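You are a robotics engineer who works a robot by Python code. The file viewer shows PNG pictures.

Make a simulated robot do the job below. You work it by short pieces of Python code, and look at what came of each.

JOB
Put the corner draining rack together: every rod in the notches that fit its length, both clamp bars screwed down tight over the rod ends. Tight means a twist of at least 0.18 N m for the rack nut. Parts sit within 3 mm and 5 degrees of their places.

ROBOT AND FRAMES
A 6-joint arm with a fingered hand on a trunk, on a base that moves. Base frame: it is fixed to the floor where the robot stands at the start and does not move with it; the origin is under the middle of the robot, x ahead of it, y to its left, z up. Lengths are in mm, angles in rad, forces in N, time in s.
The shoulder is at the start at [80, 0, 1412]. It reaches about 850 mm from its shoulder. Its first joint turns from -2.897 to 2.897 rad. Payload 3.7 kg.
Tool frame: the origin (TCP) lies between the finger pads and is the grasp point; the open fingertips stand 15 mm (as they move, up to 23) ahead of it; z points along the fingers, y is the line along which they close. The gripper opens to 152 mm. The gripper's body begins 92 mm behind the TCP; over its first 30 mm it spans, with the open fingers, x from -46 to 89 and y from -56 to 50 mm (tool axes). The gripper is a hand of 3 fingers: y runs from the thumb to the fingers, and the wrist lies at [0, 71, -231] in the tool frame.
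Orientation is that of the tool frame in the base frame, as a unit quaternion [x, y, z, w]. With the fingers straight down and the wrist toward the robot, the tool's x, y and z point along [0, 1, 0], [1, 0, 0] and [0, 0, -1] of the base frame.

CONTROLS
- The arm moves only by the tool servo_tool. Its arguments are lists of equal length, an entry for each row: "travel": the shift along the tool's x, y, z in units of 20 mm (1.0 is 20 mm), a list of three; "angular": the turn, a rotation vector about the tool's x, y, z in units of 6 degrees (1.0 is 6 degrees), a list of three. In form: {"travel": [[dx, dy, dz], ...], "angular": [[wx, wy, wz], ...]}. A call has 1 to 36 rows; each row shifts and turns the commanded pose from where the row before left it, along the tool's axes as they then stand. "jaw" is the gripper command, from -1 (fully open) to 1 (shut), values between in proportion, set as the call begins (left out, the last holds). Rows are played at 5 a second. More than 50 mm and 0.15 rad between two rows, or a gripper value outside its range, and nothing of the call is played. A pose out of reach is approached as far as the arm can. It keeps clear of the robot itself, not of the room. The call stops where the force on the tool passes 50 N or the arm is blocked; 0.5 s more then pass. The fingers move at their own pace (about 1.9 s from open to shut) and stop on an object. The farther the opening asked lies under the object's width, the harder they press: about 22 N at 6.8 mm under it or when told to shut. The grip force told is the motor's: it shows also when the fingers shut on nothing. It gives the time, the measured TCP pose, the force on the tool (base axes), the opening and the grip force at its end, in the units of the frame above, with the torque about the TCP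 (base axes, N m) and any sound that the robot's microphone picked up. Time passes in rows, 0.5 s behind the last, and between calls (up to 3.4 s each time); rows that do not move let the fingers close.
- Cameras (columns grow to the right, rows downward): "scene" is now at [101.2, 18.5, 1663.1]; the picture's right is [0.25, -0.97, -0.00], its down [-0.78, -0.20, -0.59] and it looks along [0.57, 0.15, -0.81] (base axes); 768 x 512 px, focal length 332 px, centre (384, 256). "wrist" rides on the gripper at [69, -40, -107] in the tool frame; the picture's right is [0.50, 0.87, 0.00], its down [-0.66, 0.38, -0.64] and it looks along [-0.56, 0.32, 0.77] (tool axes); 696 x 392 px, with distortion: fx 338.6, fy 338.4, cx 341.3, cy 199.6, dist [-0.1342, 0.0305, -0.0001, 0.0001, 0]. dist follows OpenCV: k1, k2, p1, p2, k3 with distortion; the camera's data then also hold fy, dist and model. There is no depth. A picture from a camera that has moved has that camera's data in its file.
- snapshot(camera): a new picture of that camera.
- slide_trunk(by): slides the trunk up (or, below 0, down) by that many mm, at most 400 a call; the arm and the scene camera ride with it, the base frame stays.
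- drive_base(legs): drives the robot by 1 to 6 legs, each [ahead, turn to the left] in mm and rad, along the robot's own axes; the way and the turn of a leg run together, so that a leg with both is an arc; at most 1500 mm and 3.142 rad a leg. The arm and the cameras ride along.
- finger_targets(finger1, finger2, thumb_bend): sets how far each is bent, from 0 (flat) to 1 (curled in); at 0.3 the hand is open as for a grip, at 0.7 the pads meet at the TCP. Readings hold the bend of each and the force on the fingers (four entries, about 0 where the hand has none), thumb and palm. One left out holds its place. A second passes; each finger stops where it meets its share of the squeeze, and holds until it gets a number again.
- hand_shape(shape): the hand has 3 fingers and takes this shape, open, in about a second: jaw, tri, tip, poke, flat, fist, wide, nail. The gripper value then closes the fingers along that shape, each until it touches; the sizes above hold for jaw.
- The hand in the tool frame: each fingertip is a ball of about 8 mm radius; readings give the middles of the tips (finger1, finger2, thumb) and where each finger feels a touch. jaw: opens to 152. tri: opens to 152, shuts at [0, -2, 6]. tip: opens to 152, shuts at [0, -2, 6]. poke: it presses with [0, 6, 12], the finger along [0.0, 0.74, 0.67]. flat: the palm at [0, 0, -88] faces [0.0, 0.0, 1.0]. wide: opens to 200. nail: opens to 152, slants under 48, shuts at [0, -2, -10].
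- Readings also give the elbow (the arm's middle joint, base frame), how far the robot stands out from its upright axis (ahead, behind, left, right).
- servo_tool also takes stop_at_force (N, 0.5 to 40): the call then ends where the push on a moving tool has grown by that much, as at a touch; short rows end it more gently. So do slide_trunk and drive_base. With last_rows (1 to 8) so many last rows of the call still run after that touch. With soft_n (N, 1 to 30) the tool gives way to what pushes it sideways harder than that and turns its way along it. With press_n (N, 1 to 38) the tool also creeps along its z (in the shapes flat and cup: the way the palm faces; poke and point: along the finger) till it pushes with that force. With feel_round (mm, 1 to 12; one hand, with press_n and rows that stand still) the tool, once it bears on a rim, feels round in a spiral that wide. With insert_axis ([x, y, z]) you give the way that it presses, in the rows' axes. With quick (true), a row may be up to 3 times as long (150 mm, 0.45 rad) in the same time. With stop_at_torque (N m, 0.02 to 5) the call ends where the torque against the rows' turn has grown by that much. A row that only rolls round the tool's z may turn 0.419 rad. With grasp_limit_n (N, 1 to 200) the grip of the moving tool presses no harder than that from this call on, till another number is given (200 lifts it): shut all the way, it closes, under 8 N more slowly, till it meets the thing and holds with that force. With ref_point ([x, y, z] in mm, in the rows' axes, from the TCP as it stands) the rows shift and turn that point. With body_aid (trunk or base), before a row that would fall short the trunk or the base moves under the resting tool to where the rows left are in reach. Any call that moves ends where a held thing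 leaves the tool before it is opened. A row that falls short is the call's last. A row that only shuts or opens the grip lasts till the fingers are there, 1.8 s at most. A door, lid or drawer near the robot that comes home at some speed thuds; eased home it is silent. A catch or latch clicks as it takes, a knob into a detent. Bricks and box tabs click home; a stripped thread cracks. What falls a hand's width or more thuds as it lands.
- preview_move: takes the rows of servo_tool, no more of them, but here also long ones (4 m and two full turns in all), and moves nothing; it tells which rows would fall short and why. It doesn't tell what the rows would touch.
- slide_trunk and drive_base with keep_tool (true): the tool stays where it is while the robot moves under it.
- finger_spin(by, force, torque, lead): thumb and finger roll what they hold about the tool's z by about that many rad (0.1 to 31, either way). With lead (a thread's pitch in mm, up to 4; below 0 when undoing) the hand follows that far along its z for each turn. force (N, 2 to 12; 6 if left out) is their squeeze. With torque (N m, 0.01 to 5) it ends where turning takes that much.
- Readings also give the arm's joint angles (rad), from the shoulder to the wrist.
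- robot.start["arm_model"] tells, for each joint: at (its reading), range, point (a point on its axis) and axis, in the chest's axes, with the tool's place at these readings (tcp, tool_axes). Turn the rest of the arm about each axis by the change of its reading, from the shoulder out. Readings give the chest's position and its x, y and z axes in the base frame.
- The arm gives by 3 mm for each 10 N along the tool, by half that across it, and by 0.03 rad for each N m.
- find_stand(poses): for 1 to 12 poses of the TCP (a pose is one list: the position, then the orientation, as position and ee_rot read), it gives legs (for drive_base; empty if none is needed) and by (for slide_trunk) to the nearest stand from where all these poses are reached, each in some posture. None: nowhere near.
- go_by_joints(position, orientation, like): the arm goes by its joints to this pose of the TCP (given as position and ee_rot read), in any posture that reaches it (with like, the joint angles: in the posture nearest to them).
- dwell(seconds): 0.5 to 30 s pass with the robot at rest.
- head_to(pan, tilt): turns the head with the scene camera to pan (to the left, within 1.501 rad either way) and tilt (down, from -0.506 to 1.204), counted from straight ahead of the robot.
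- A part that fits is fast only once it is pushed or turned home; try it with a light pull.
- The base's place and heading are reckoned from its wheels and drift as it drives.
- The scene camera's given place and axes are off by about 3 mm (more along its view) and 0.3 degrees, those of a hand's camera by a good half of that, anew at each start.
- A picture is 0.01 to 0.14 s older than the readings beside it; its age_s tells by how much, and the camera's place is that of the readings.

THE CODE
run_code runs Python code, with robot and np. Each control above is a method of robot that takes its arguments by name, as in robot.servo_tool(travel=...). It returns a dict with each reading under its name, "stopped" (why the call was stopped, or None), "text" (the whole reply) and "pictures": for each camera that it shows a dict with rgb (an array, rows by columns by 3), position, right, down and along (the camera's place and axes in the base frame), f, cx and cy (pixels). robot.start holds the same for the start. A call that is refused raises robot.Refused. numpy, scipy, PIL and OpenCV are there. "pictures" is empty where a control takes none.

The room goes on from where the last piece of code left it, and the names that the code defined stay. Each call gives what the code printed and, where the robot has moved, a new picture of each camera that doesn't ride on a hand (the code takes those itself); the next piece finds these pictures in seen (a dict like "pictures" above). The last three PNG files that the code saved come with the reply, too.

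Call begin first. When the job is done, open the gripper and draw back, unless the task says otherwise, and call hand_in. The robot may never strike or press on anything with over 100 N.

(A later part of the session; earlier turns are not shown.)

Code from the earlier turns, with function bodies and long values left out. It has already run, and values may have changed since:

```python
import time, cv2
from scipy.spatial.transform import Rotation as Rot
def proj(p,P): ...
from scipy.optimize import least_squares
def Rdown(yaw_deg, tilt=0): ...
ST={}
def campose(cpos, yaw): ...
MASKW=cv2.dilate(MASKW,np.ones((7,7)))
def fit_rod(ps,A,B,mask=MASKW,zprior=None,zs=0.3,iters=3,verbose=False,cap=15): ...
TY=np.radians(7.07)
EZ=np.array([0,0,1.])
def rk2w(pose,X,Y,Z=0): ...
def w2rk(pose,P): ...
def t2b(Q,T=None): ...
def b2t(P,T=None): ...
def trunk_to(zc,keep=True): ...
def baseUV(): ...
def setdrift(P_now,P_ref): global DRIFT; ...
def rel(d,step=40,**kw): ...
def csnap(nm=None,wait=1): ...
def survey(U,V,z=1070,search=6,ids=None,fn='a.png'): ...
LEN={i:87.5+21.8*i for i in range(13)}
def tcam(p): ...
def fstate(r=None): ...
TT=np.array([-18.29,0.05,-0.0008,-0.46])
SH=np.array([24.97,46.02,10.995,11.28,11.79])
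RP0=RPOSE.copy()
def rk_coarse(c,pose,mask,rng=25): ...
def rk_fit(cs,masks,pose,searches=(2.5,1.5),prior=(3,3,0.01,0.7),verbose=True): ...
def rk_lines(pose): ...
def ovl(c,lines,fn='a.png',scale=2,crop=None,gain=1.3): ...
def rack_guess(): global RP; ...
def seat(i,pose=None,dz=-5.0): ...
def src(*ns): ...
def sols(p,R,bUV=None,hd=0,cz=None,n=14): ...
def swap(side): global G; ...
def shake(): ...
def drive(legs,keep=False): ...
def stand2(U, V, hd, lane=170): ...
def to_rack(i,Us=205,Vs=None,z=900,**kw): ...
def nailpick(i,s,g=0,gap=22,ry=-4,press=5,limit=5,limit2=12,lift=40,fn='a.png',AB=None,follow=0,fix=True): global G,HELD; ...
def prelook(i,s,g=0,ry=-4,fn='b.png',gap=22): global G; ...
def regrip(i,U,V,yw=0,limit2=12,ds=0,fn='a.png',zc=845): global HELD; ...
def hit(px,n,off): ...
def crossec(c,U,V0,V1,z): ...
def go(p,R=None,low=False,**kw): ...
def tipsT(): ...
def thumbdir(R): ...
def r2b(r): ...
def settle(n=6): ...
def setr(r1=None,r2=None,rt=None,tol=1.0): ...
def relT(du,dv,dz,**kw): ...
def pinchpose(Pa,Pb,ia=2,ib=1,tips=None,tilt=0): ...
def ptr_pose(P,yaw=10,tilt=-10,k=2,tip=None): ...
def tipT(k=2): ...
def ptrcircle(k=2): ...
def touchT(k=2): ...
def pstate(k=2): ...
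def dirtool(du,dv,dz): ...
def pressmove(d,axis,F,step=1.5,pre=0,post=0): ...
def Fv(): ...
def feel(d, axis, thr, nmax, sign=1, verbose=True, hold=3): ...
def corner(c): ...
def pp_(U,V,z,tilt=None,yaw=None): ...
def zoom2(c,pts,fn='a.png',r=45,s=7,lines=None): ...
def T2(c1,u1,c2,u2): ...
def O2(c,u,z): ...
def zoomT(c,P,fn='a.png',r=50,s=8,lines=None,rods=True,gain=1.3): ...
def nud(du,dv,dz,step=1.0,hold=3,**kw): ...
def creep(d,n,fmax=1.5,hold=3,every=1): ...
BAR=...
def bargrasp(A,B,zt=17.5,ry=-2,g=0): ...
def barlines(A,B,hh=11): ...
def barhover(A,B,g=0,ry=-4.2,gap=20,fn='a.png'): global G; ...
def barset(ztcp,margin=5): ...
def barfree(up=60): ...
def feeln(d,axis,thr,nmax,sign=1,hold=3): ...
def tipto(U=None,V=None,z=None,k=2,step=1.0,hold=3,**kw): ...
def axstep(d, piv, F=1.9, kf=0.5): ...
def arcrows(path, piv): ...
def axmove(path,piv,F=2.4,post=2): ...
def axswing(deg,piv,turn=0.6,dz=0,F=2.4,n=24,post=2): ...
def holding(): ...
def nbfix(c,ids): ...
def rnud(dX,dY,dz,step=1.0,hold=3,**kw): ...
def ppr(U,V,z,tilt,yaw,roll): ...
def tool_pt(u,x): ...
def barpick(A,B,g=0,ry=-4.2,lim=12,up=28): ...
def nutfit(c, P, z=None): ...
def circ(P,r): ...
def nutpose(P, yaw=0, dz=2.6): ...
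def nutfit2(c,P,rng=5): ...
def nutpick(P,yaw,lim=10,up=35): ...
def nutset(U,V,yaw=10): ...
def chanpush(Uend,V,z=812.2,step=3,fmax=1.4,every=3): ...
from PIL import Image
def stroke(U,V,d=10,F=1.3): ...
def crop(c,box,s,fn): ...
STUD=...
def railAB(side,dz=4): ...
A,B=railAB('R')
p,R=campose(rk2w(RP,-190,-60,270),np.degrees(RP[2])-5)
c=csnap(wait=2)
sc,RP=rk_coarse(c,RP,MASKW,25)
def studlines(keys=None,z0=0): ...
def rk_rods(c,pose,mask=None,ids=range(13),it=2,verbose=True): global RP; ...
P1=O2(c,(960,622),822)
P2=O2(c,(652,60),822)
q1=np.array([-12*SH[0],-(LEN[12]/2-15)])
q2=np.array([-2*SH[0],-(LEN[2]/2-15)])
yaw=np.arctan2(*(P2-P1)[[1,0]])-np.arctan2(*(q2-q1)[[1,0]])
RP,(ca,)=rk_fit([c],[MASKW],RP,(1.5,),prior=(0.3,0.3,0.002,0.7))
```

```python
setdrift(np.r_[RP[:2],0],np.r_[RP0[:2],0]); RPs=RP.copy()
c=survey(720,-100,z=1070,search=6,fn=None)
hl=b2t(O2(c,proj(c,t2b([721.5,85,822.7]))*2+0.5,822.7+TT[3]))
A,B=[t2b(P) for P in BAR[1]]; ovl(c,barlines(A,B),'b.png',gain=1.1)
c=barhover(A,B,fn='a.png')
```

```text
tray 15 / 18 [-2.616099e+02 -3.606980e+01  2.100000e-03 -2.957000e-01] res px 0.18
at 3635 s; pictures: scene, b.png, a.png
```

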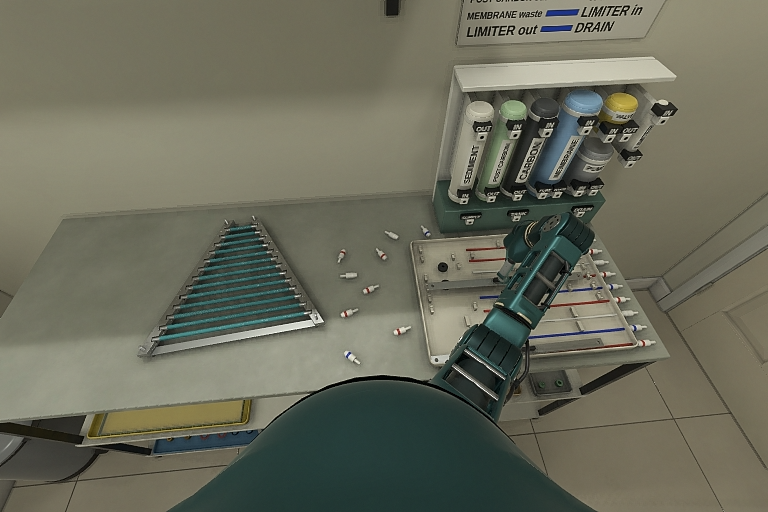

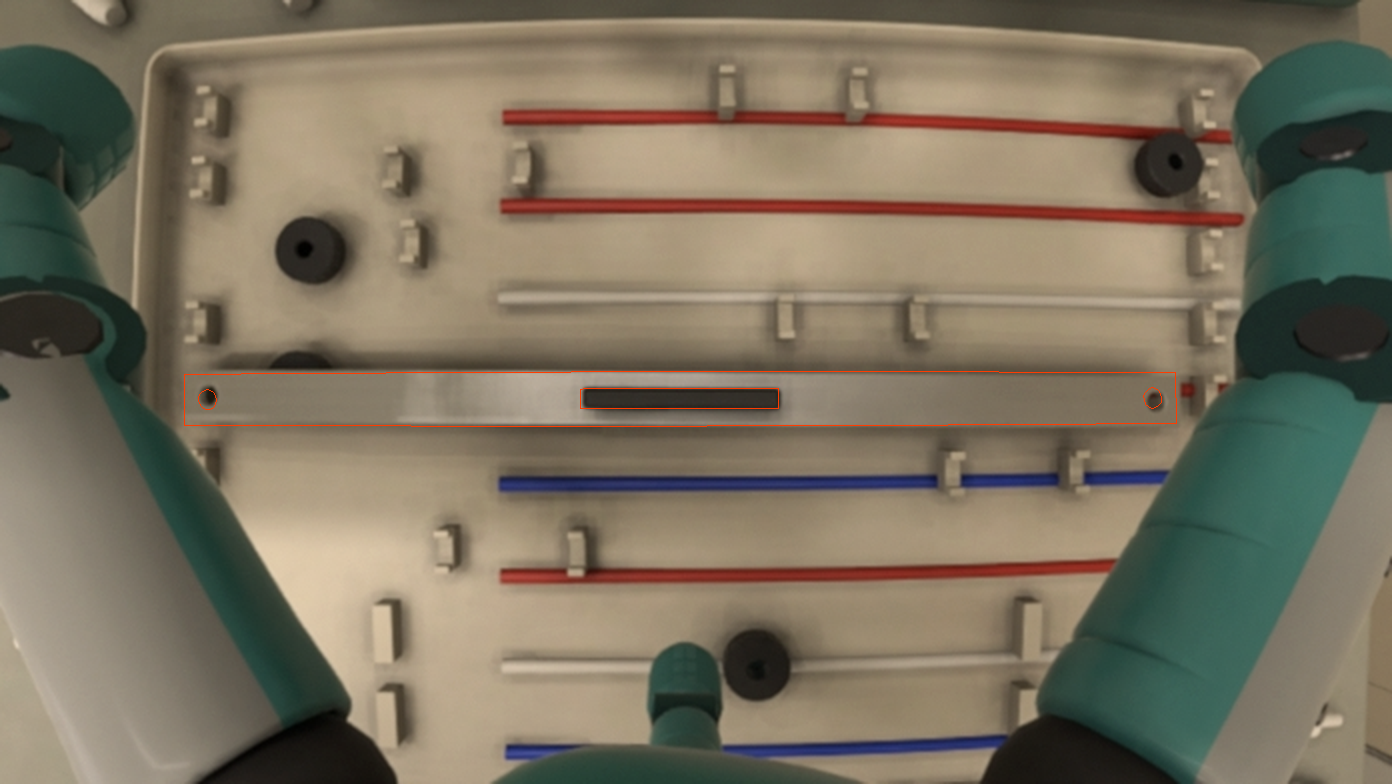

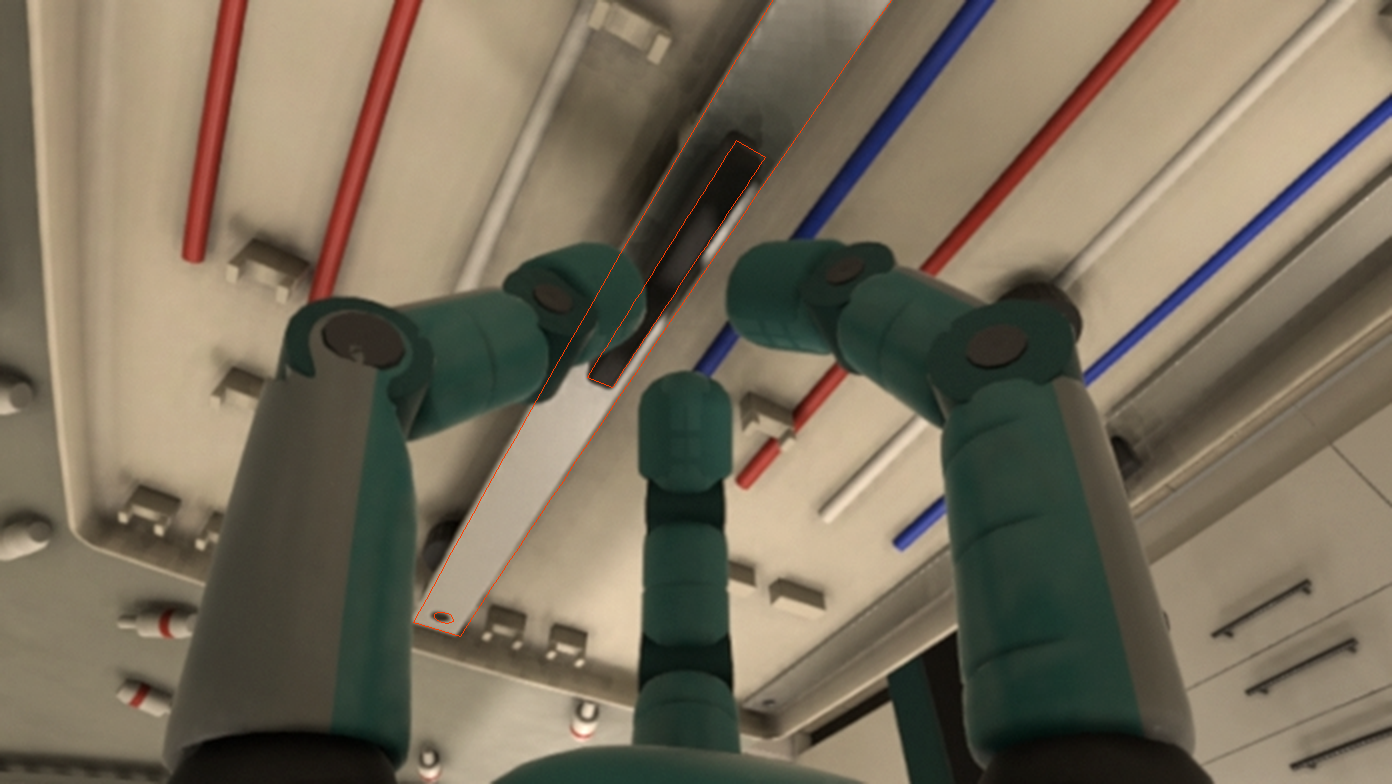

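```python
A,B=t2b([722.2,85.3,822.7]),t2b([721.4,-287,822.7])
ok=barpick(A,B,lim=14,up=40); print(ok); fstate()
c=csnap(wait=1); ovl(c,[],'a.png',gain=1.1)
```

```text
z 838.4 F [-0.12, 0.5, 1.72] T [0.01, 0.02, -0.03] gap 16.4 ff 0.1 [0.0, 1.8, 0.0, 0.0, 0.0, 0.0] [[15.5, 7.5, 5.8], [-14.9, 8.1, 5.9], [0.2, -17.3, 6.9]] [None, [-15.2, 3.9, 16.1], None]  []
dz [ 0.7  1.  -0.7]
z 838.5 F [0.57, -0.73, 0.54] T [-0.04, -0.04, -0.01] gap 9.4 ff 13.6 [13.6, 9.3, 0.1, 0.1, 16.6, 0.0] [[6.3, 3.0, 4.5], [-6.8, 4.5, 2.9], [-0.9, -14.8, 5.8]] [[5.8, -0.6, 5.4], [-4.9, 0.1, 3.9], [0.9, -9.5, 6.0]]  []
z 843.8 F [0.3, -0.09, -2.27] T [-0.02, 0.04, -0.02] gap 9.9 ff 13.9 [14.1, 8.2, 0.1, 0.0, 17.4, 0.0] [[6.3, 3.0, 4.5], [-6.8, 4.5, 2.9], [-0.9, -14.8, 5.8]] [[5.3, -0.7, 6.5], [-5.2, -1.2, 3.7], [-0.1, -10.8, 6.3]]  []
True
z 877.9 F [-0.17, -0.2, -2.27] T [0.0, 0.0, 0.01] gap 10.0 ff 14.3 [14.2, 8.6, 0.0, 0.0, 17.1, 0.1] [[6.3, 3.0, 4.5], [-6.8, 4.5, 2.9], [-0.9, -14.8, 5.8]] [[4.5, -1.1, 6.6], [-5.3, 0.0, 4.4], [-0.1, -10.1, 6.1]]  []
at 3655 s; pictures: scene, a.png
```

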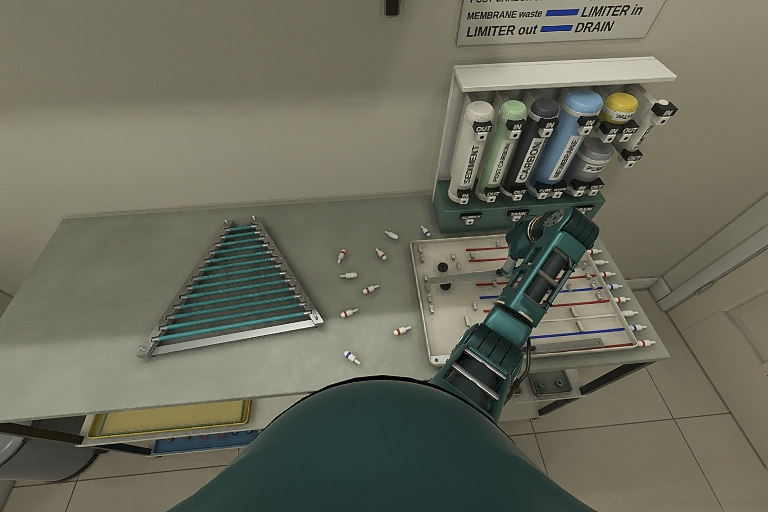

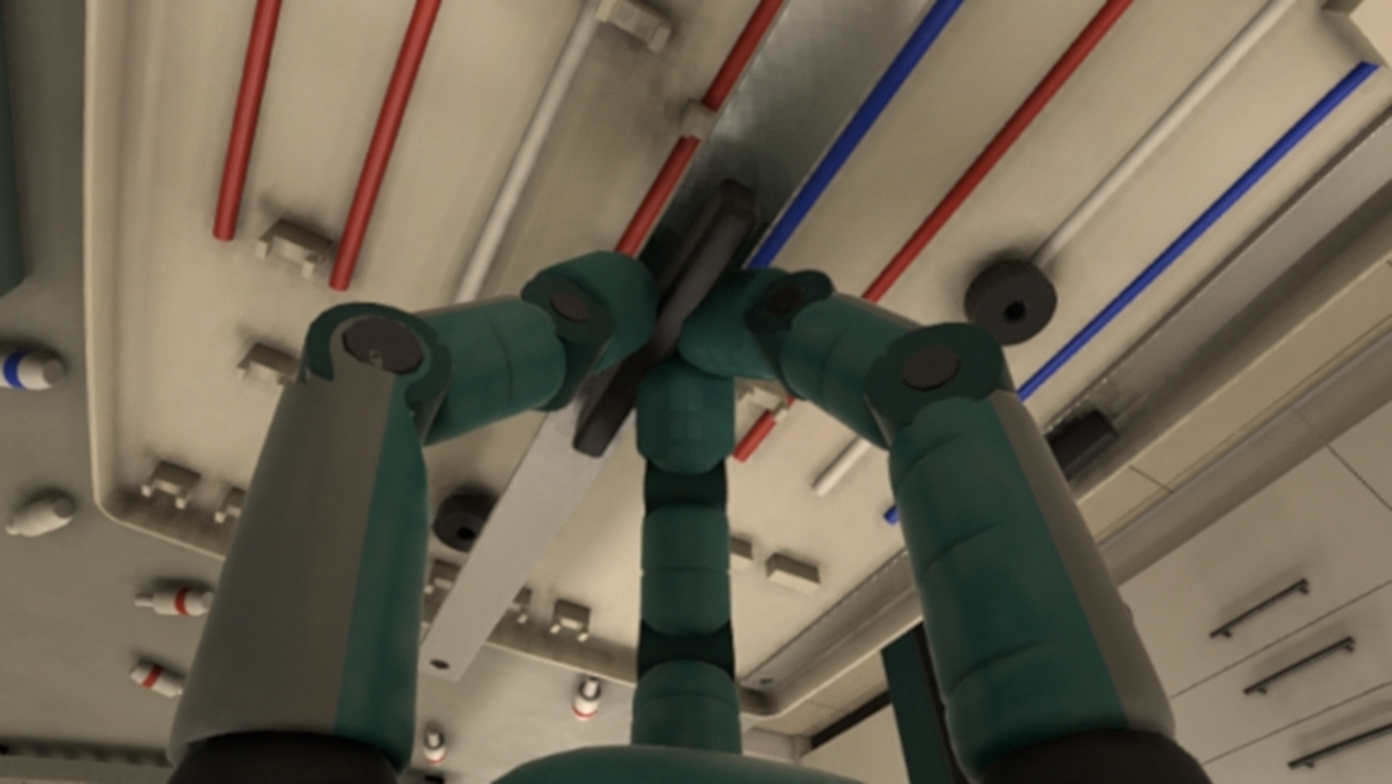

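```python
BAR.pop(1,None); BP=[c]
print(ST['bpick'][3].T@(ST['bpick'][0]-ST['bpick'][2]),ST['bpick'][3].T@(ST['bpick'][1]-ST['bpick'][2]))
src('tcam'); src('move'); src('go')
rel([0,0,30],step=6)
yT=np.degrees(TY+TT[2])
for (U,V,z,yw) in [(700,100,905,10),(720,260,905,50),(760,380,905,95)]:
    p=t2b([U,V,z]); R=Rdown(yT+yw,0); print(U,V,yw,sols(p,R))
```

```text
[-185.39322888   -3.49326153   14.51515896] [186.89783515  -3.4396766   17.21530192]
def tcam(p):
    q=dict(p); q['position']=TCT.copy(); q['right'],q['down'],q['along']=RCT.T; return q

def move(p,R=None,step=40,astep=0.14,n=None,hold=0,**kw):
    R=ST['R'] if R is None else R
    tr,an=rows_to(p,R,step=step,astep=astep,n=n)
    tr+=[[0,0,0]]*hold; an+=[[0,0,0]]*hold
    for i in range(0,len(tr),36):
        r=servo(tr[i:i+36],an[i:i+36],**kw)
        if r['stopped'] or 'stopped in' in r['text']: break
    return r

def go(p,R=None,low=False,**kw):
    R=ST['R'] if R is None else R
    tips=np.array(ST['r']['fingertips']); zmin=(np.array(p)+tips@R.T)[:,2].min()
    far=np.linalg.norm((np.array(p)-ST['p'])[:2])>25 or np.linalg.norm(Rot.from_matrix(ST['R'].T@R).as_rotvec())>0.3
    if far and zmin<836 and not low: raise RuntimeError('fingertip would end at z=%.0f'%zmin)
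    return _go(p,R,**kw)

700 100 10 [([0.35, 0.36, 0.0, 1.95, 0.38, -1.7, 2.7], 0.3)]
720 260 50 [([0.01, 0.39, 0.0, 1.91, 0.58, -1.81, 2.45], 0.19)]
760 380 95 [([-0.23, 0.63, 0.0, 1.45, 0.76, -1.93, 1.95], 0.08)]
at 3656 s; pictures: scene
```

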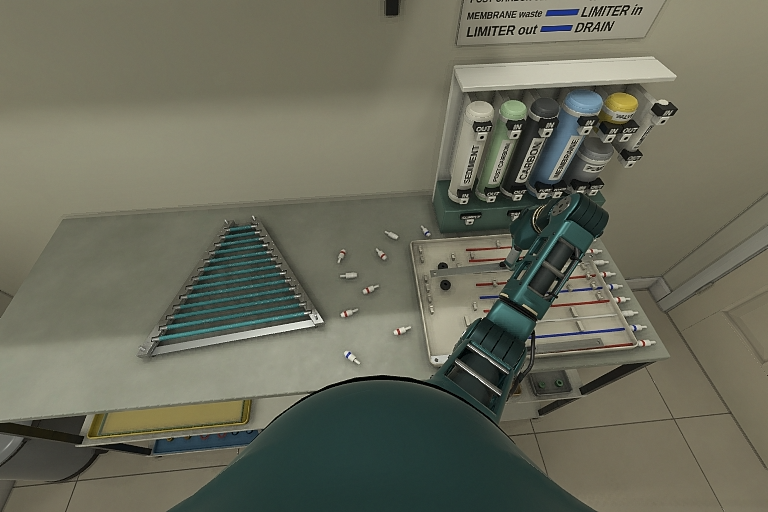

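```python
def sgo(p,R,step=14,astep=0.045):
    r=go(p,R,step=step,astep=astep); 
    assert ST['r']['finger_force']>5 and ST['r']['finger_gap']>5, 'lost'
    return r
for (U,V,z,yw) in [(700,100,905,10),(720,260,905,50),(770,380,900,92)]:
    sgo(t2b([U,V,z]),Rdown(yT+yw,0)); c=csnap(wait=3); BP.append(c); fstate()
O=Image.new('RGB',(1392,784))
for k,c in enumerate(BP): O.paste(Image.fromarray(c['rgb']),(696*(k%2),392*(k//2)))
O.save('a.png')
crop(BP[2],(190,190,330,360),5,'b.png')
```

```text
z 904.9 F [-0.19, -0.19, -2.46] T [0.0, 0.0, 0.02] gap 9.7 ff 13.8 [14.2, 7.9, 0.1, 0.0, 16.4, 0.0] [[6.3, 3.0, 4.5], [-6.8, 4.5, 2.9], [-0.9, -14.8, 5.8]] [[3.5, -1.7, 5.8], [-5.5, -0.3, 4.3], [0.3, -9.5, 6.2]]  []
z 905.1 F [-0.33, 0.1, -2.19] T [-0.03, 0.03, -0.03] gap 10.4 ff 14.1 [14.6, 8.3, 0.0, 0.0, 17.1, 0.0] [[6.3, 3.0, 4.5], [-6.8, 4.5, 2.9], [-0.9, -14.8, 5.8]] [[3.9, -1.3, 6.6], [-5.0, 1.0, 3.6], [-0.2, -9.6, 6.1]]  []
z 899.3 F [-0.09, 0.09, -2.73] T [0.0, 0.02, 0.0] gap 10.7 ff 14.1 [14.3, 8.3, 0.0, 0.0, 17.2, 0.0] [[6.3, 3.0, 4.5], [-6.8, 4.5, 2.9], [-0.9, -14.8, 5.8]] [[3.8, -1.1, 6.1], [-4.9, -0.1, 4.1], [-0.1, -10.0, 5.5]]  []
at 3671 s; pictures: scene, a.png, b.png
```

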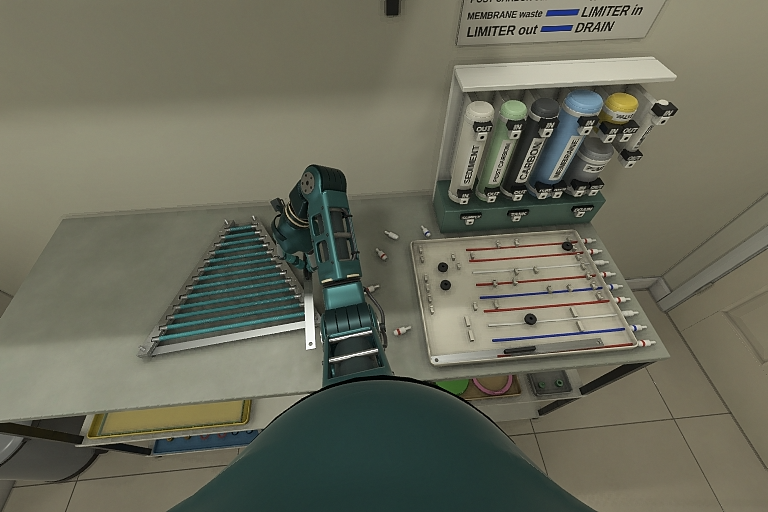

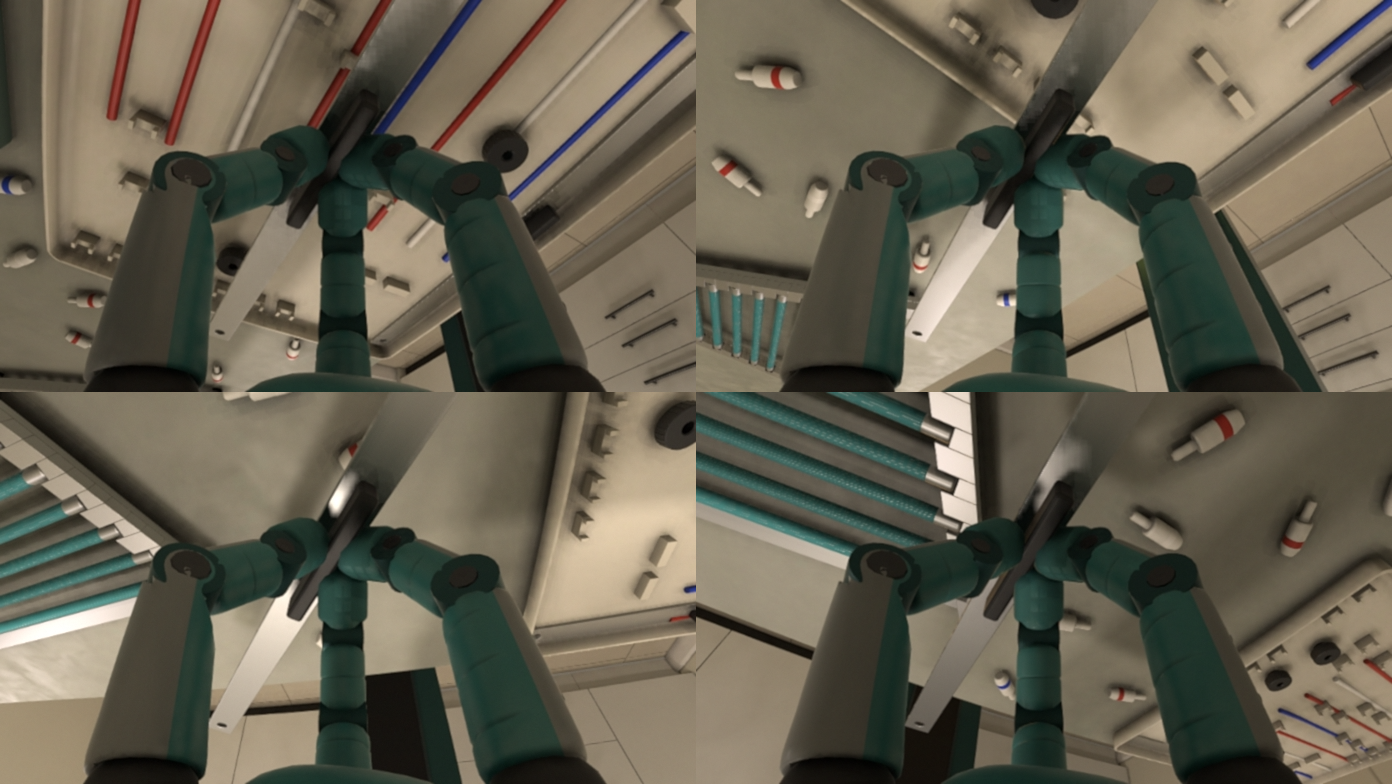

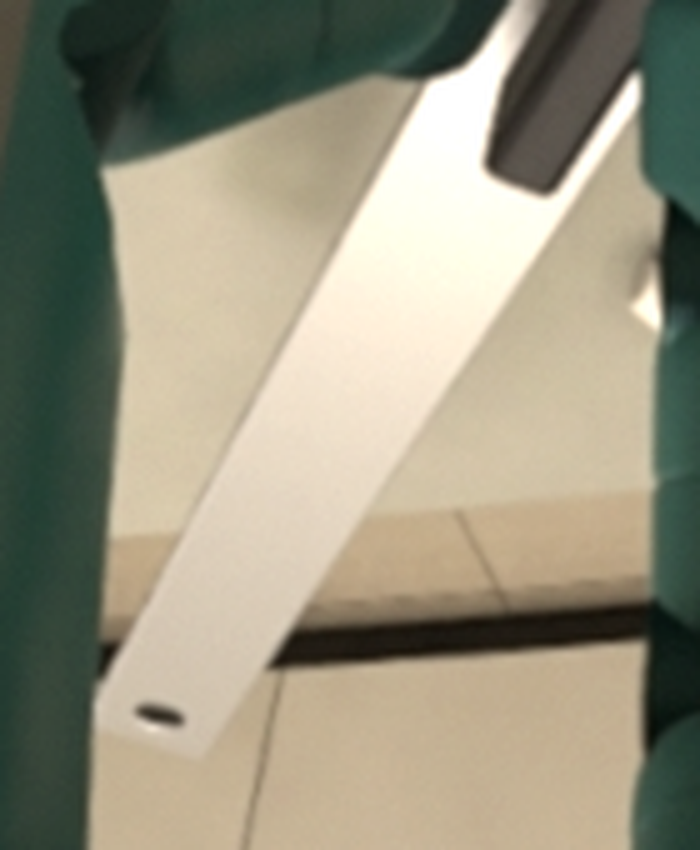

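```python
from scipy.ndimage import map_coordinates, gaussian_filter
HS=186.35
def bframe(x):
    return np.array(x[:3]),Rot.from_rotvec(x[3:6]).as_matrix()
def bpt(x,P):
    o,R=bframe(x); return o+np.asarray(P,float)@R.T
def holepx(c,u,r=5):
    g=gaussian_filter(c['rgb'].astype(float).mean(2),0.7); j,i=int(round(u[0])),int(round(u[1]))
    w=g[i-r:i+r+1,j-r:j+r+1]; a,b=np.unravel_index(np.argmin(w),w.shape); i+=a-r; j+=b-r
    w=c['rgb'].astype(float).mean(2)[i-3:i+4,j-6:j+7]; bg=np.percentile(w,75); k=np.clip(bg-w-0.3*(bg-w.min()),0,None)
    Y,X=np.mgrid[i-3:i+4,j-6:j+7]; return np.array([(k*X).sum(),(k*Y).sum()])/k.sum()
def bedges(c,x,search=2.5):
    tc=tcam(c); im=np.dstack([gaussian_filter(c['rgb'][...,k].astype(float),0.7) for k in range(3)]); out=[]
    for y,z,xs in ((10,0,np.r_[np.arange(-190,-42,6),np.arange(42,78,2.5)]),(-10,2,np.r_[np.arange(-176,-55,6),np.arange(42,78,2.5)])):
        for X in xs:
            u=proj(tc,bpt(x,[X,y,z])); t=proj(tc,bpt(x,[X+1,y,z]))-u; t/=np.linalg.norm(t); n=np.array([-t[1],t[0]])
            if not(5<u[0]<690 and 5<u[1]<386): continue
            s=np.arange(-search-1,search+1.01,0.25); pts=u+s[:,None,None]*n+np.arange(-3,3.1)[None,:,None]*t
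            pr=np.stack([map_coordinates(im[...,k],[pts[...,1],pts[...,0]],order=1).mean(1) for k in range(3)],1)
            g=np.linalg.norm(pr[4:]-pr[:-4],axis=1); ss=s[2:-2]; k=np.argmax(g)
            if g[k]<5 or k in(0,len(g)-1): continue
            w=np.clip(g-0.6*g[k],0,None)*(np.abs(ss-ss[k])<1.3); out.append((X,y,z,u+n*(w@ss/w.sum()),n,g[k]))
    return out
def barfit(cs,x,hole=None,verbose=True,x00=(0.7,1.0),zp=(16.0,0.8)):
    tc=tcam(cs[0]); x=np.array(x,float)
    for search in (5,2.5,1.5):
        E=[e for c in cs for e in bedges(c,x,search)]
        H=[holepx(c,proj(tc,bpt(x,[-HS,0,0])) if hole is None else hole) for c in cs]
        P=np.array([e[:3] for e in E]);U=np.array([e[3] for e in E]);N=np.array([e[4] for e in E])
        def f(x): return np.r_[((proj(tc,bpt(x,P))-U)*N).sum(1)/0.6,(proj(tc,bpt(x,[-HS,0,0]))-np.array(H)).ravel()/0.15,(x[0]-x00[0])/x00[1],(x[2]-zp[0])/zp[1],x[3]/0.06]
        s=least_squares(f,x,loss='soft_l1',x_scale='jac'); x=s.x
    if verbose: print('bar o',x[:3].round(2),'roll,pitch,yaw',np.degrees(x[3:]).round(2),'holes',bpt(x,[-HS,0,0]).round(1),bpt(x,[HS,0,0]).round(1),'n',len(E),'res',round(np.median(np.abs(s.fun[:len(E)]))*0.6,2),'hole px',np.mean(H,0).round(2))
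    return x
def bshow(c,x,fn='a.png',extra=[],**kw):
    A,B=[ST_p(c)+ST_R(c)@bpt(x,[s*HS,0,0]) for s in(-1,1)]; ovl(c,barlines(A,B)+extra,fn,**kw)
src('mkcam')
X0=np.array([0.7,-5.5,16,0,0,0.])
for c in BP: xb=barfit([c],X0,hole=(220,332))
xb=barfit(BP[1:],X0,hole=(220,332))
```

```text
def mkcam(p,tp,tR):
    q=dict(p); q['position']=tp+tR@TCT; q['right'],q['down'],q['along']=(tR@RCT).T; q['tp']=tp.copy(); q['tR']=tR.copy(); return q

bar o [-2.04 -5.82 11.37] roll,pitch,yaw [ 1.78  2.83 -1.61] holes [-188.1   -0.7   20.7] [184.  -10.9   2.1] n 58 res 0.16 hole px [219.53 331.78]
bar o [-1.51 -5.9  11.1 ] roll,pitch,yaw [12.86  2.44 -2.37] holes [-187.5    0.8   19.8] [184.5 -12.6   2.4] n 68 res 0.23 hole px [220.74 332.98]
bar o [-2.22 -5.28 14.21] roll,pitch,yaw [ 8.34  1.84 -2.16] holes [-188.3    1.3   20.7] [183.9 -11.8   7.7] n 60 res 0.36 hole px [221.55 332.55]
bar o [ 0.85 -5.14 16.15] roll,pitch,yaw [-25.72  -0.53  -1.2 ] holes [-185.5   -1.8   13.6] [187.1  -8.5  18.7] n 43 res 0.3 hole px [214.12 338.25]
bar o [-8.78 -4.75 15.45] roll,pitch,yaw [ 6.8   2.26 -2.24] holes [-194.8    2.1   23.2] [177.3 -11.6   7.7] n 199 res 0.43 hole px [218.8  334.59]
at 3671 s; pictures: none, as the robot has not moved
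```

```python
def tline(x,P,Q,n=20): return [bpt(x,np.array(P)+(np.array(Q)-np.array(P))*t) for t in np.linspace(0,1,n)]
def bmodel(x,th=4,hh=11,hw=4,hl=35):
    L=[tline(x,(-196.5,10,0),(100,10,0),60),tline(x,(-196.5,-10,0),(100,-10,0),60),tline(x,(-196.5,-10,th),(100,-10,th),60),tline(x,(-196.5,-10,0),(-196.5,10,0))]
    L+=[tline(x,(-hl,s*hw,-hh),(hl,s*hw,-hh)) for s in(-1,1)]+[tline(x,(s*hl,-hw,-hh),(s*hl,hw,-hh)) for s in(-1,1)]+[tline(x,(hl,-hw,0),(hl,hw,0)),tline(x,(hl,-hw,0),(-hl,-hw,0))]
    L.append([bpt(x,(-HS+4*np.cos(t),4*np.sin(t),0)) for t in np.linspace(0,6.3,16)]); return L
def zview(c,box,s,lines=[],gain=1.5,tool=True,gamma=0.8):
    im=np.clip(255*(c['rgb']/255.*gain)**gamma,0,255).astype(np.uint8)[box[1]:box[3],box[0]:box[2]]
    im=np.ascontiguousarray(cv2.resize(im,None,fx=s,fy=s,interpolation=cv2.INTER_CUBIC)); cc=tcam(c) if tool else c
    for L in lines:
        u=(proj(cc,np.array(L))+0.5-np.array(box[:2]))*s-0.5; cv2.polylines(im,[np.round(u*8).astype(np.int32)],False,(255,40,0),1,cv2.LINE_AA,3)
    return Image.fromarray(im)
def hcat(ims,fn):
    O=Image.new('RGB',(sum(i.width for i in ims),max(i.height for i in ims))); x=0
    for i in ims: O.paste(i,(x,0)); x+=i.width
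    O.save(fn)
xt=np.array([0.7,-5.5,15,0,np.radians(0.5),np.radians(-1.5)])
hcat([zview(BP[1],(310,0,470,160),4),zview(BP[2],(310,0,470,160),4)],'a.png')
hcat([zview(BP[1],(310,0,470,160),4,bmodel(xt)),zview(BP[3],(195,185,335,345),4,bmodel(xt),gain=1.1)],'b.png')
```

```text
at 3671 s; pictures: a.png, b.png
```

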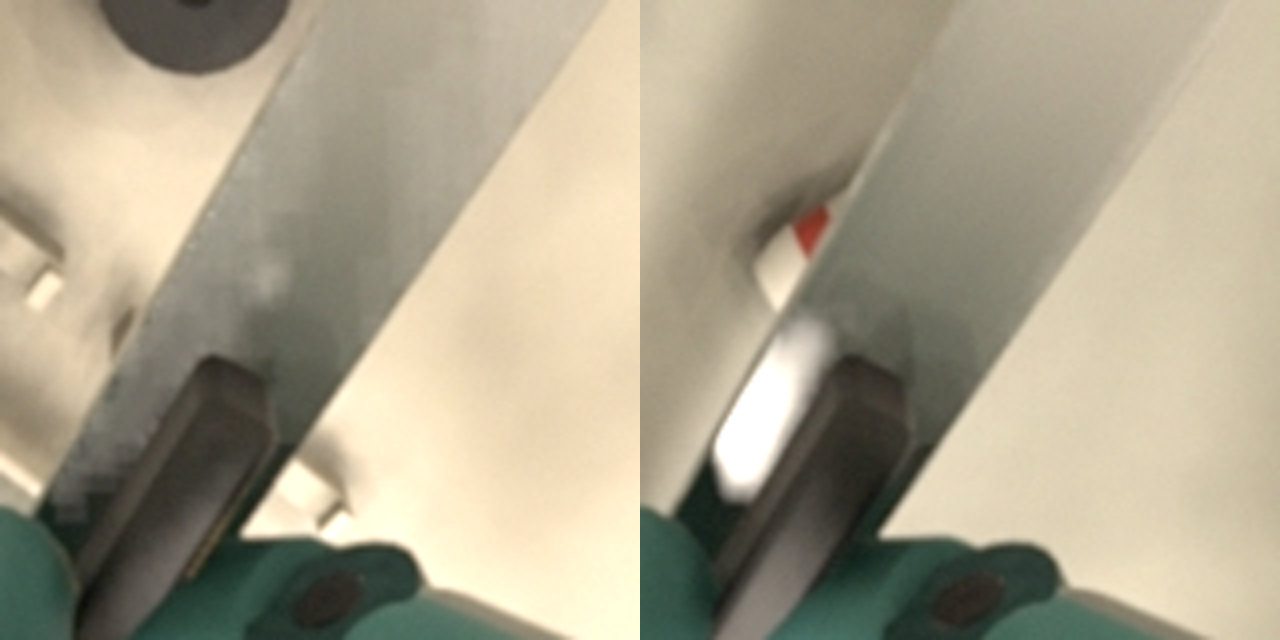

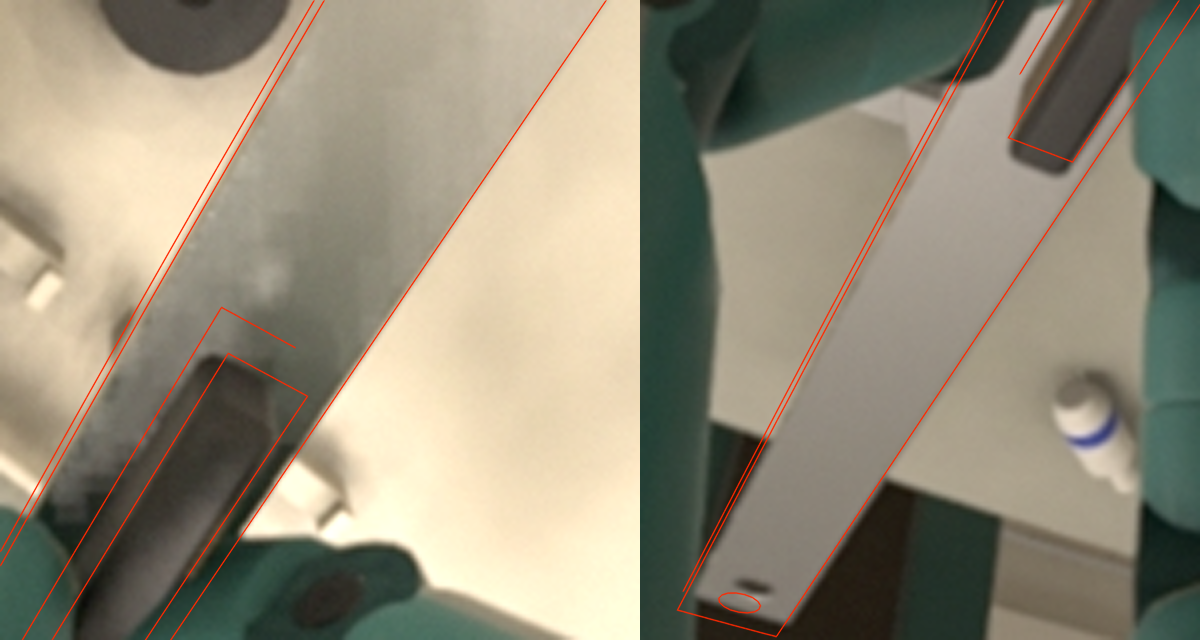

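```python
sgo(t2b([720,260,905]),Rdown(yT+50,0)); sgo(t2b([660,80,900]),Rdown(yT+5,0))
CB=[]
for (U,V,z,yw,tl) in [(590,-85,872,0,0),(610,-150,872,0,0),(520,-85,872,0,0)]:
    p=t2b([U,V,z]); R=Rdown(yT+yw,tl); print(sols(p,R))
    if U<550: continue
    sgo(p,R); CB.append(csnap(wait=3))
O=Image.new('RGB',(1392,392))
for k,c in enumerate(CB): O.paste(Image.fromarray(c['rgb']),(696*k,0))
O.save('a.png')
```

```text
[([0.89, 0.39, 0.0, 1.77, 0.57, -1.69, 2.37], 0.32)]
[([0.93, 0.57, 0.0, 1.45, 0.58, -1.59, 2.26], 0.41)]
[([1.05, 0.3, 0.0, 1.91, 0.64, -1.81, 2.29], 0.2)]
at 3686 s; pictures: scene, a.png
```

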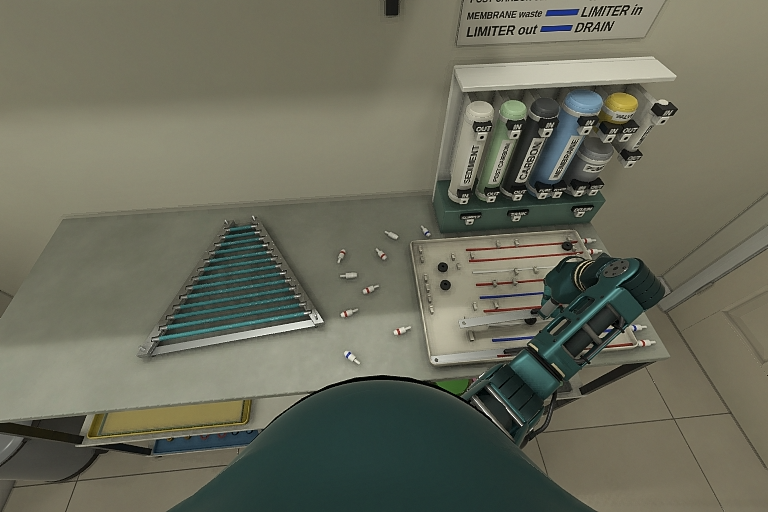

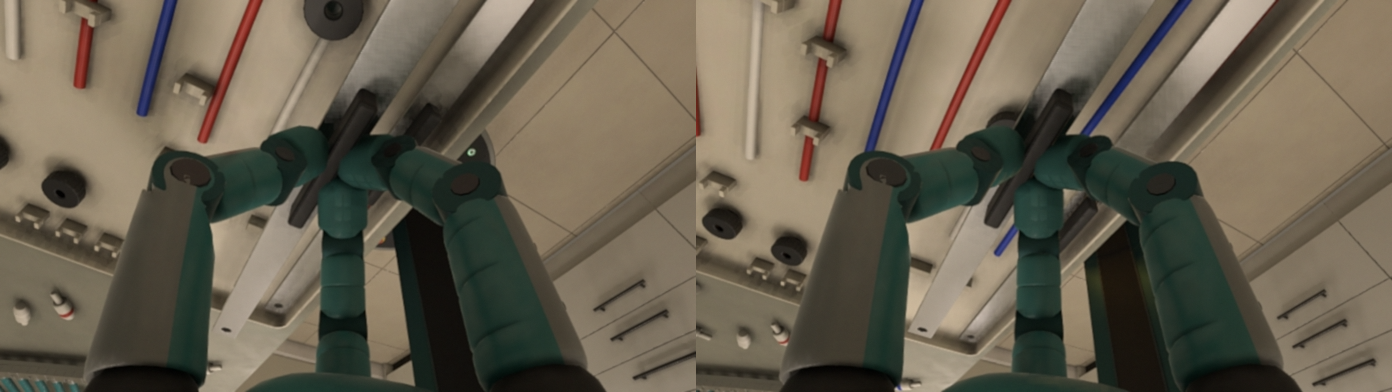

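```python
RP=RPs.copy()
sgo(t2b([660,80,900]),Rdown(yT+5,0)); sgo(t2b([720,260,900]),Rdown(yT+50,0)); sgo(t2b([780,390,895]),Rdown(yT+92,0))
A,B=railAB('R',dz=22); p,R=bargrasp(A,B,zt=15.5,ry=-5.5); print(p,[(h,sols(p+[0,0,h],R,cz=1255)) for h in (-18,0,30)],sols(p+[0,0,30],R))
```

```text
[497.75371698 519.45811898 864.37069419] [(-18, []), (0, [([-0.35, 1.11, 0.0, 0.43, 0.68, -1.72, 1.36], 0.29)]), (30, [([-0.35, 1.09, 0.0, 0.61, 0.7, -1.83, 1.45], 0.18)])] [([-0.35, 1.13, 0.0, 0.38, 0.68, -1.69, 1.33], 0.32)]
at 3698 s; pictures: scene
```

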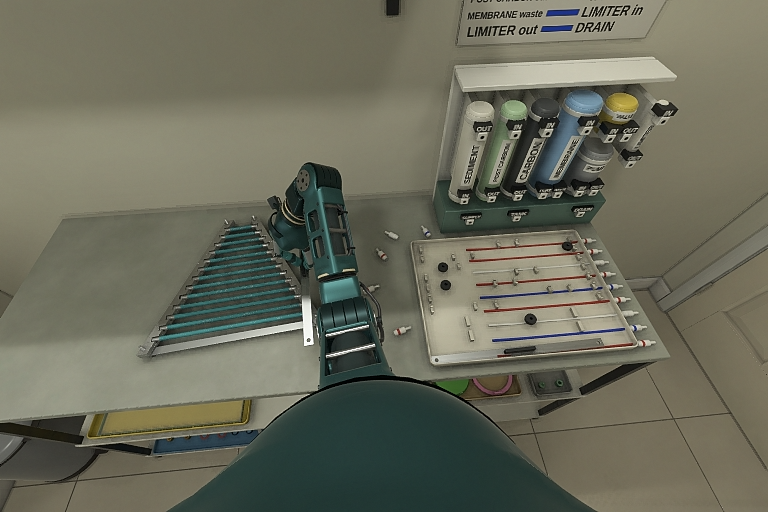

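```python
print([(h,sols(p+[0,0,h],R,cz=1225)) for h in (-18,0,20)])
ax=(B-A)/np.linalg.norm(B-A); nl=np.cross(EZ,ax)   # along the rail, and to its left
p1=p+[0,0,21]-nl*20-ax*12; print(sols(p1,R),sols(p1,R,cz=1225))
sgo(p1,R); trunk_to(1225); c=csnap(wait=3); fstate()
print(holepx(c,(227,329)))
ovl(c,studlines()+rk_lines(RP),'a.png',gain=1.1)
```

```text
[(-18, [([-0.35, 1.1, 0.0, 0.52, 0.69, -1.77, 1.4], 0.24)]), (0, [([-0.35, 1.09, 0.0, 0.61, 0.7, -1.83, 1.45], 0.18)]), (20, [([-0.35, 1.09, 0.0, 0.67, 0.71, -1.88, 1.5], 0.12)])]
[([-0.31, 1.06, 0.0, 0.49, 0.67, -1.75, 1.33], 0.26)] [([-0.31, 1.05, 0.0, 0.76, 0.72, -1.95, 1.5], 0.06)]
trunk None [-79.7, 242.1, 1225.9] [499.7, 495.6, 886.5]
z 886.1 F [-0.03, -0.07, -2.6] T [0.0, 0.03, 0.0] gap 11.0 ff 14.2 [14.6, 8.3, 0.0, 0.0, 17.5, 0.0] [[4.7, 2.7, 4.8], [-6.8, 4.5, 2.9], [-0.9, -14.8, 5.8]] [[4.3, -0.6, 6.1], [-5.5, -0.2, 3.0], [-0.1, -9.7, 5.4]]  []
[228.32489279 325.94649786]
at 3704 s; pictures: scene, a.png
```

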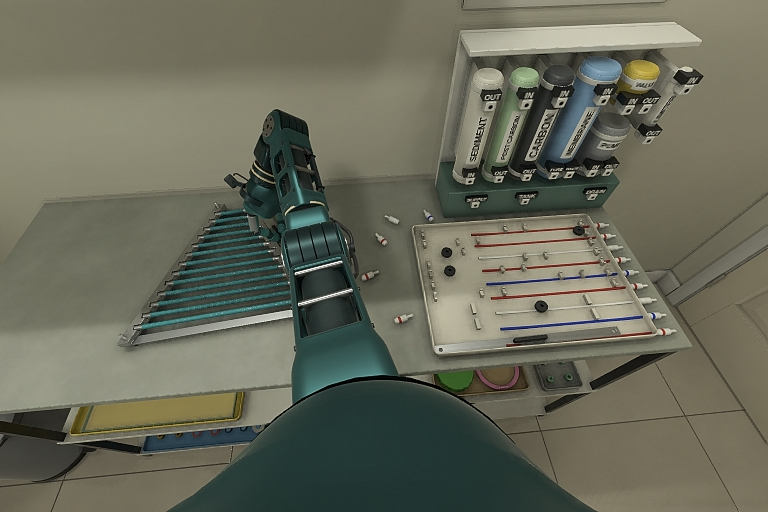

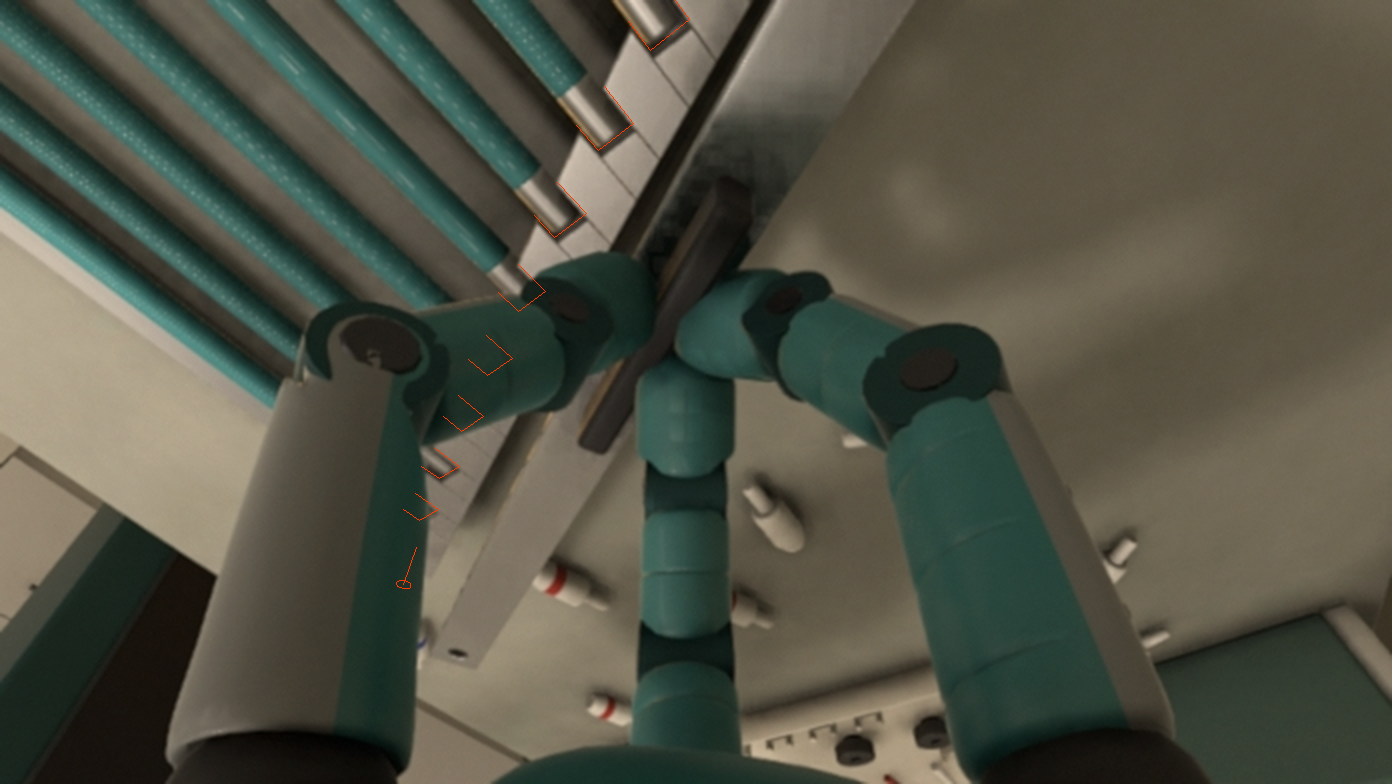

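```python
def barfit2(c,x,hole=None,x0=(-1.0,2.0),z0=(14.5,1.0),W=19.5,verbose=True):
    tc=tcam(c); x=np.array(x,float)
    H=holepx(c,proj(tc,bpt(x,[-HS,0,0])) if hole is None else hole)
    def pri(x): return np.r_[(proj(tc,bpt(x,[-HS,0,0]))-H)/0.15,(x[0]-x0[0])/x0[1],(x[2]-z0[0])/z0[1],x[3]/0.06]
    x=least_squares(lambda x:np.r_[pri(x),(x[1]+5.3)/0.5],x,x_scale='jac').x
    for search in (4,2.5,1.5):
        E=bedges(c,x,search); P=np.array([e[:3] for e in E])*[1,W/20,1];U=np.array([e[3] for e in E]);N=np.array([e[4] for e in E])
        sg=np.sign(P[:,1])
        def f(y): return np.r_[((proj(tc,bpt(y[:6],P+np.outer(sg*y[6],[0,1,0])))-U)*N).sum(1)/0.8,pri(y[:6]),y[6]/2]
        s=least_squares(f,np.r_[x,0],loss='soft_l1',x_scale='jac'); x=s.x[:6]
    if verbose: print('bar o',x[:3].round(2),'r,p,y',np.degrees(x[3:]).round(2),'holes',bpt(x,[-HS,0,0]).round(1),bpt(x,[HS,0,0]).round(1),'n',len(E),'res',round(np.median(np.abs(s.fun[:len(E)]))*0.8,2),'W',round(W+2*s.x[6],1),'px',H.round(1))
    return x
for cc_,h in zip(BP+CB+[c],[(220,332),(221,333),(221,333),(225,330),(226,329),(227,329),(228,326)]): xb=barfit2(cc_,X0,hole=h)
hcat([zview(c,(310,0,470,160),4,bmodel(xb)),zview(c,(195,185,335,345),4,bmodel(xb),gain=1.2)],'b.png')
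```

```text
bar o [-5.21 -5.63 12.2 ] r,p,y [-0.72  3.09 -1.61] holes [-191.2   -0.3   22.2] [180.8 -10.9   2.2] n 61 res 0.18 W 19.9 px [219.5 331.8]
bar o [-6.58 -5.93 12.38] r,p,y [-2.8   3.06 -2.1 ] holes [-192.5    1.1   22.2] [179.4 -13.    2.6] n 70 res 0.2 W 18.8 px [220.7 333. ]
bar o [-4.48 -5.93 13.  ] r,p,y [-2.2   2.71 -2.18] holes [-190.5    1.3   21.7] [181.5 -13.2   4.3] n 62 res 0.35 W 19.1 px [221.5 332.5]
bar o [-0.43 -4.3  14.78] r,p,y [-0.19  1.96 -1.76] holes [-186.6    1.4   21.1] [185.7 -10.    8.4] n 47 res 0.29 W 19.9 px [223.  331.2]
bar o [-1.25 -5.13 14.39] r,p,y [-2.74  2.87 -2.58] holes [-187.2    3.5   23.5] [184.7 -13.7   5.3] n 55 res 0.29 W 18.9 px [225.9 329.4]
bar o [ 1.14 -4.86 15.49] r,p,y [-0.68  2.18 -2.42] holes [-184.9    3.    22.5] [187.2 -12.8   8.4] n 59 res 0.5 W 19.2 px [225.9 329.2]
bar o [ 3.25 -5.33 16.15] r,p,y [-1.46  2.64 -2.79] holes [-182.7    3.9   24.6] [189.2 -14.5   7.7] n 59 res 0.18 W 19.7 px [228.3 325.9]
at 3704 s; pictures: b.png
```

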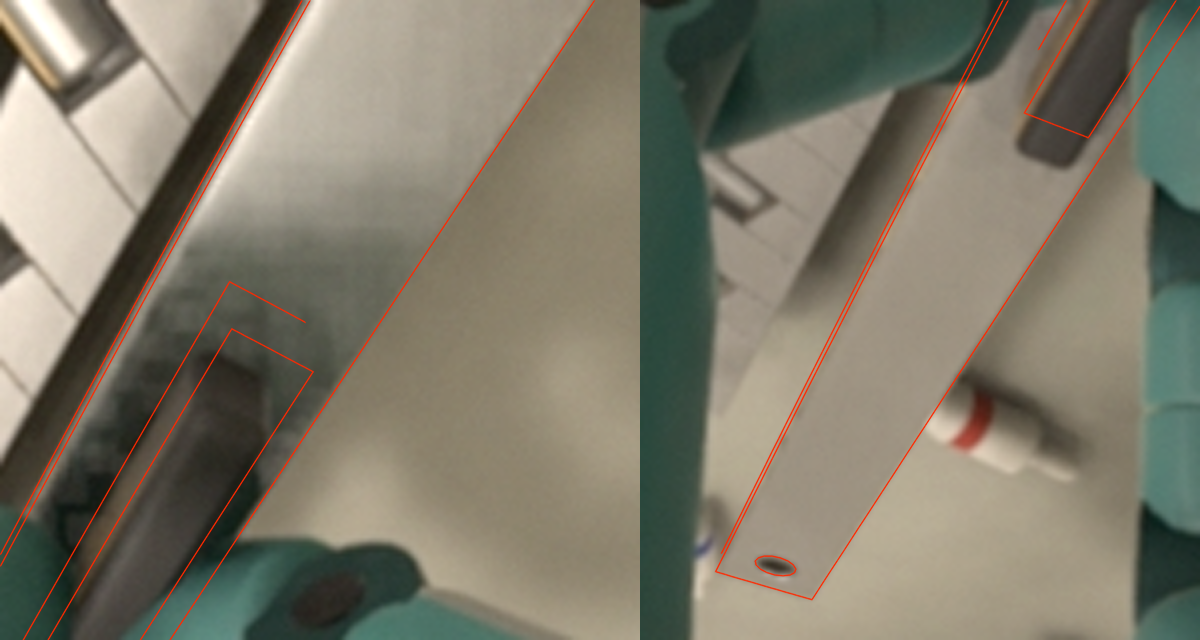

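```python
xb=barfit2(c,xb,x0=(-3.5,0.3),z0=(13.2,0.3))
def bartool(x,C,ax,level=False):
    # tool pose that puts the bar's top centre at C with its axis along ax (yaw only, unless level)
    o,Rb=bframe(x); y=np.cross([0,0,-1.],ax); y/=np.linalg.norm(y); Rw=np.stack([ax,y,np.cross(ax,y)],1)
    if level: R=Rw@Rot.from_rotvec([0,x[4],x[5]]).as_matrix().T
    else: R=Rw@Rot.from_rotvec([0,0,x[5]]).as_matrix().T
    return C-R@o,R
def barworld(x,c=None):
    p,R=(ST['p'],ST['R']) if c is None else (c['tp'],c['tR']); return [p+R@bpt(x,[s*HS,0,0]) for s in(-1,1)]
def baroff(x,side,c=None):
    A,B=railAB(side,dz=0); ax=(B-A)/np.linalg.norm(B-A); nl=np.cross(EZ,ax)
    return [np.array([(P-Q)@ax,(P-Q)@nl,P[2]-Q[2]-4.1]).round(1) for P,Q in zip(barworld(x,c),(A,B))]
print(baroff(xb,'R'))
M=(A+B)/2
p,R=bartool(xb,M+nl*19+[0,0,24],ax); print(p,sols(p,R))
sgo(ST['p']+[0,0,3],ST['R']); sgo(p,R,step=8); c=csnap(wait=3); xb=barfit2(c,xb,x0=(-3.5,0.3),z0=(13.2,0.3)); print(baroff(xb,'R'))
ovl(c,studlines()+rk_lines(RP),'a.png',gain=1.1)
u=proj(c,rk2w(RP,*STUD['RN'])); bx=(int(u[0])-40,int(u[1])-40,int(u[0])+40,int(u[1])+40)
hcat([zview(c,bx,8,tool=False,gain=1.2),zview(c,bx,8,studlines(),tool=False,gain=1.2)],'b.png'); print(u,bx)
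```

```text
bar o [-3.38 -5.92 13.5 ] r,p,y [-2.41  4.47 -3.25] holes [-188.9    5.    27.8] [182.1 -16.8  -0.8] n 61 res 0.4 W 19.5 px [228.3 325.9]
[array([-15.1, -29.4,  26.9]), array([-16.8,  -9.4,  55.8])]
[489.16065233 536.0107028  886.36722673] [([-0.38, 1.06, 0.0, 0.76, 0.72, -1.86, 1.6], 0.14)]
bar o [-3.54 -5.06 13.11] r,p,y [ 0.49  4.59 -3.13] holes [-189.     5.    28.1] [181.9 -15.1  -1.8] n 66 res 0.26 W 20.5 px [228.5 325.9]
[array([ 0.9, 17.4, 26.8]), array([-0.3, 17.3, 57. ])]
[251.89323545 317.82158238] (211, 277, 291, 357)
at 3707 s; pictures: scene, a.png, b.png
```

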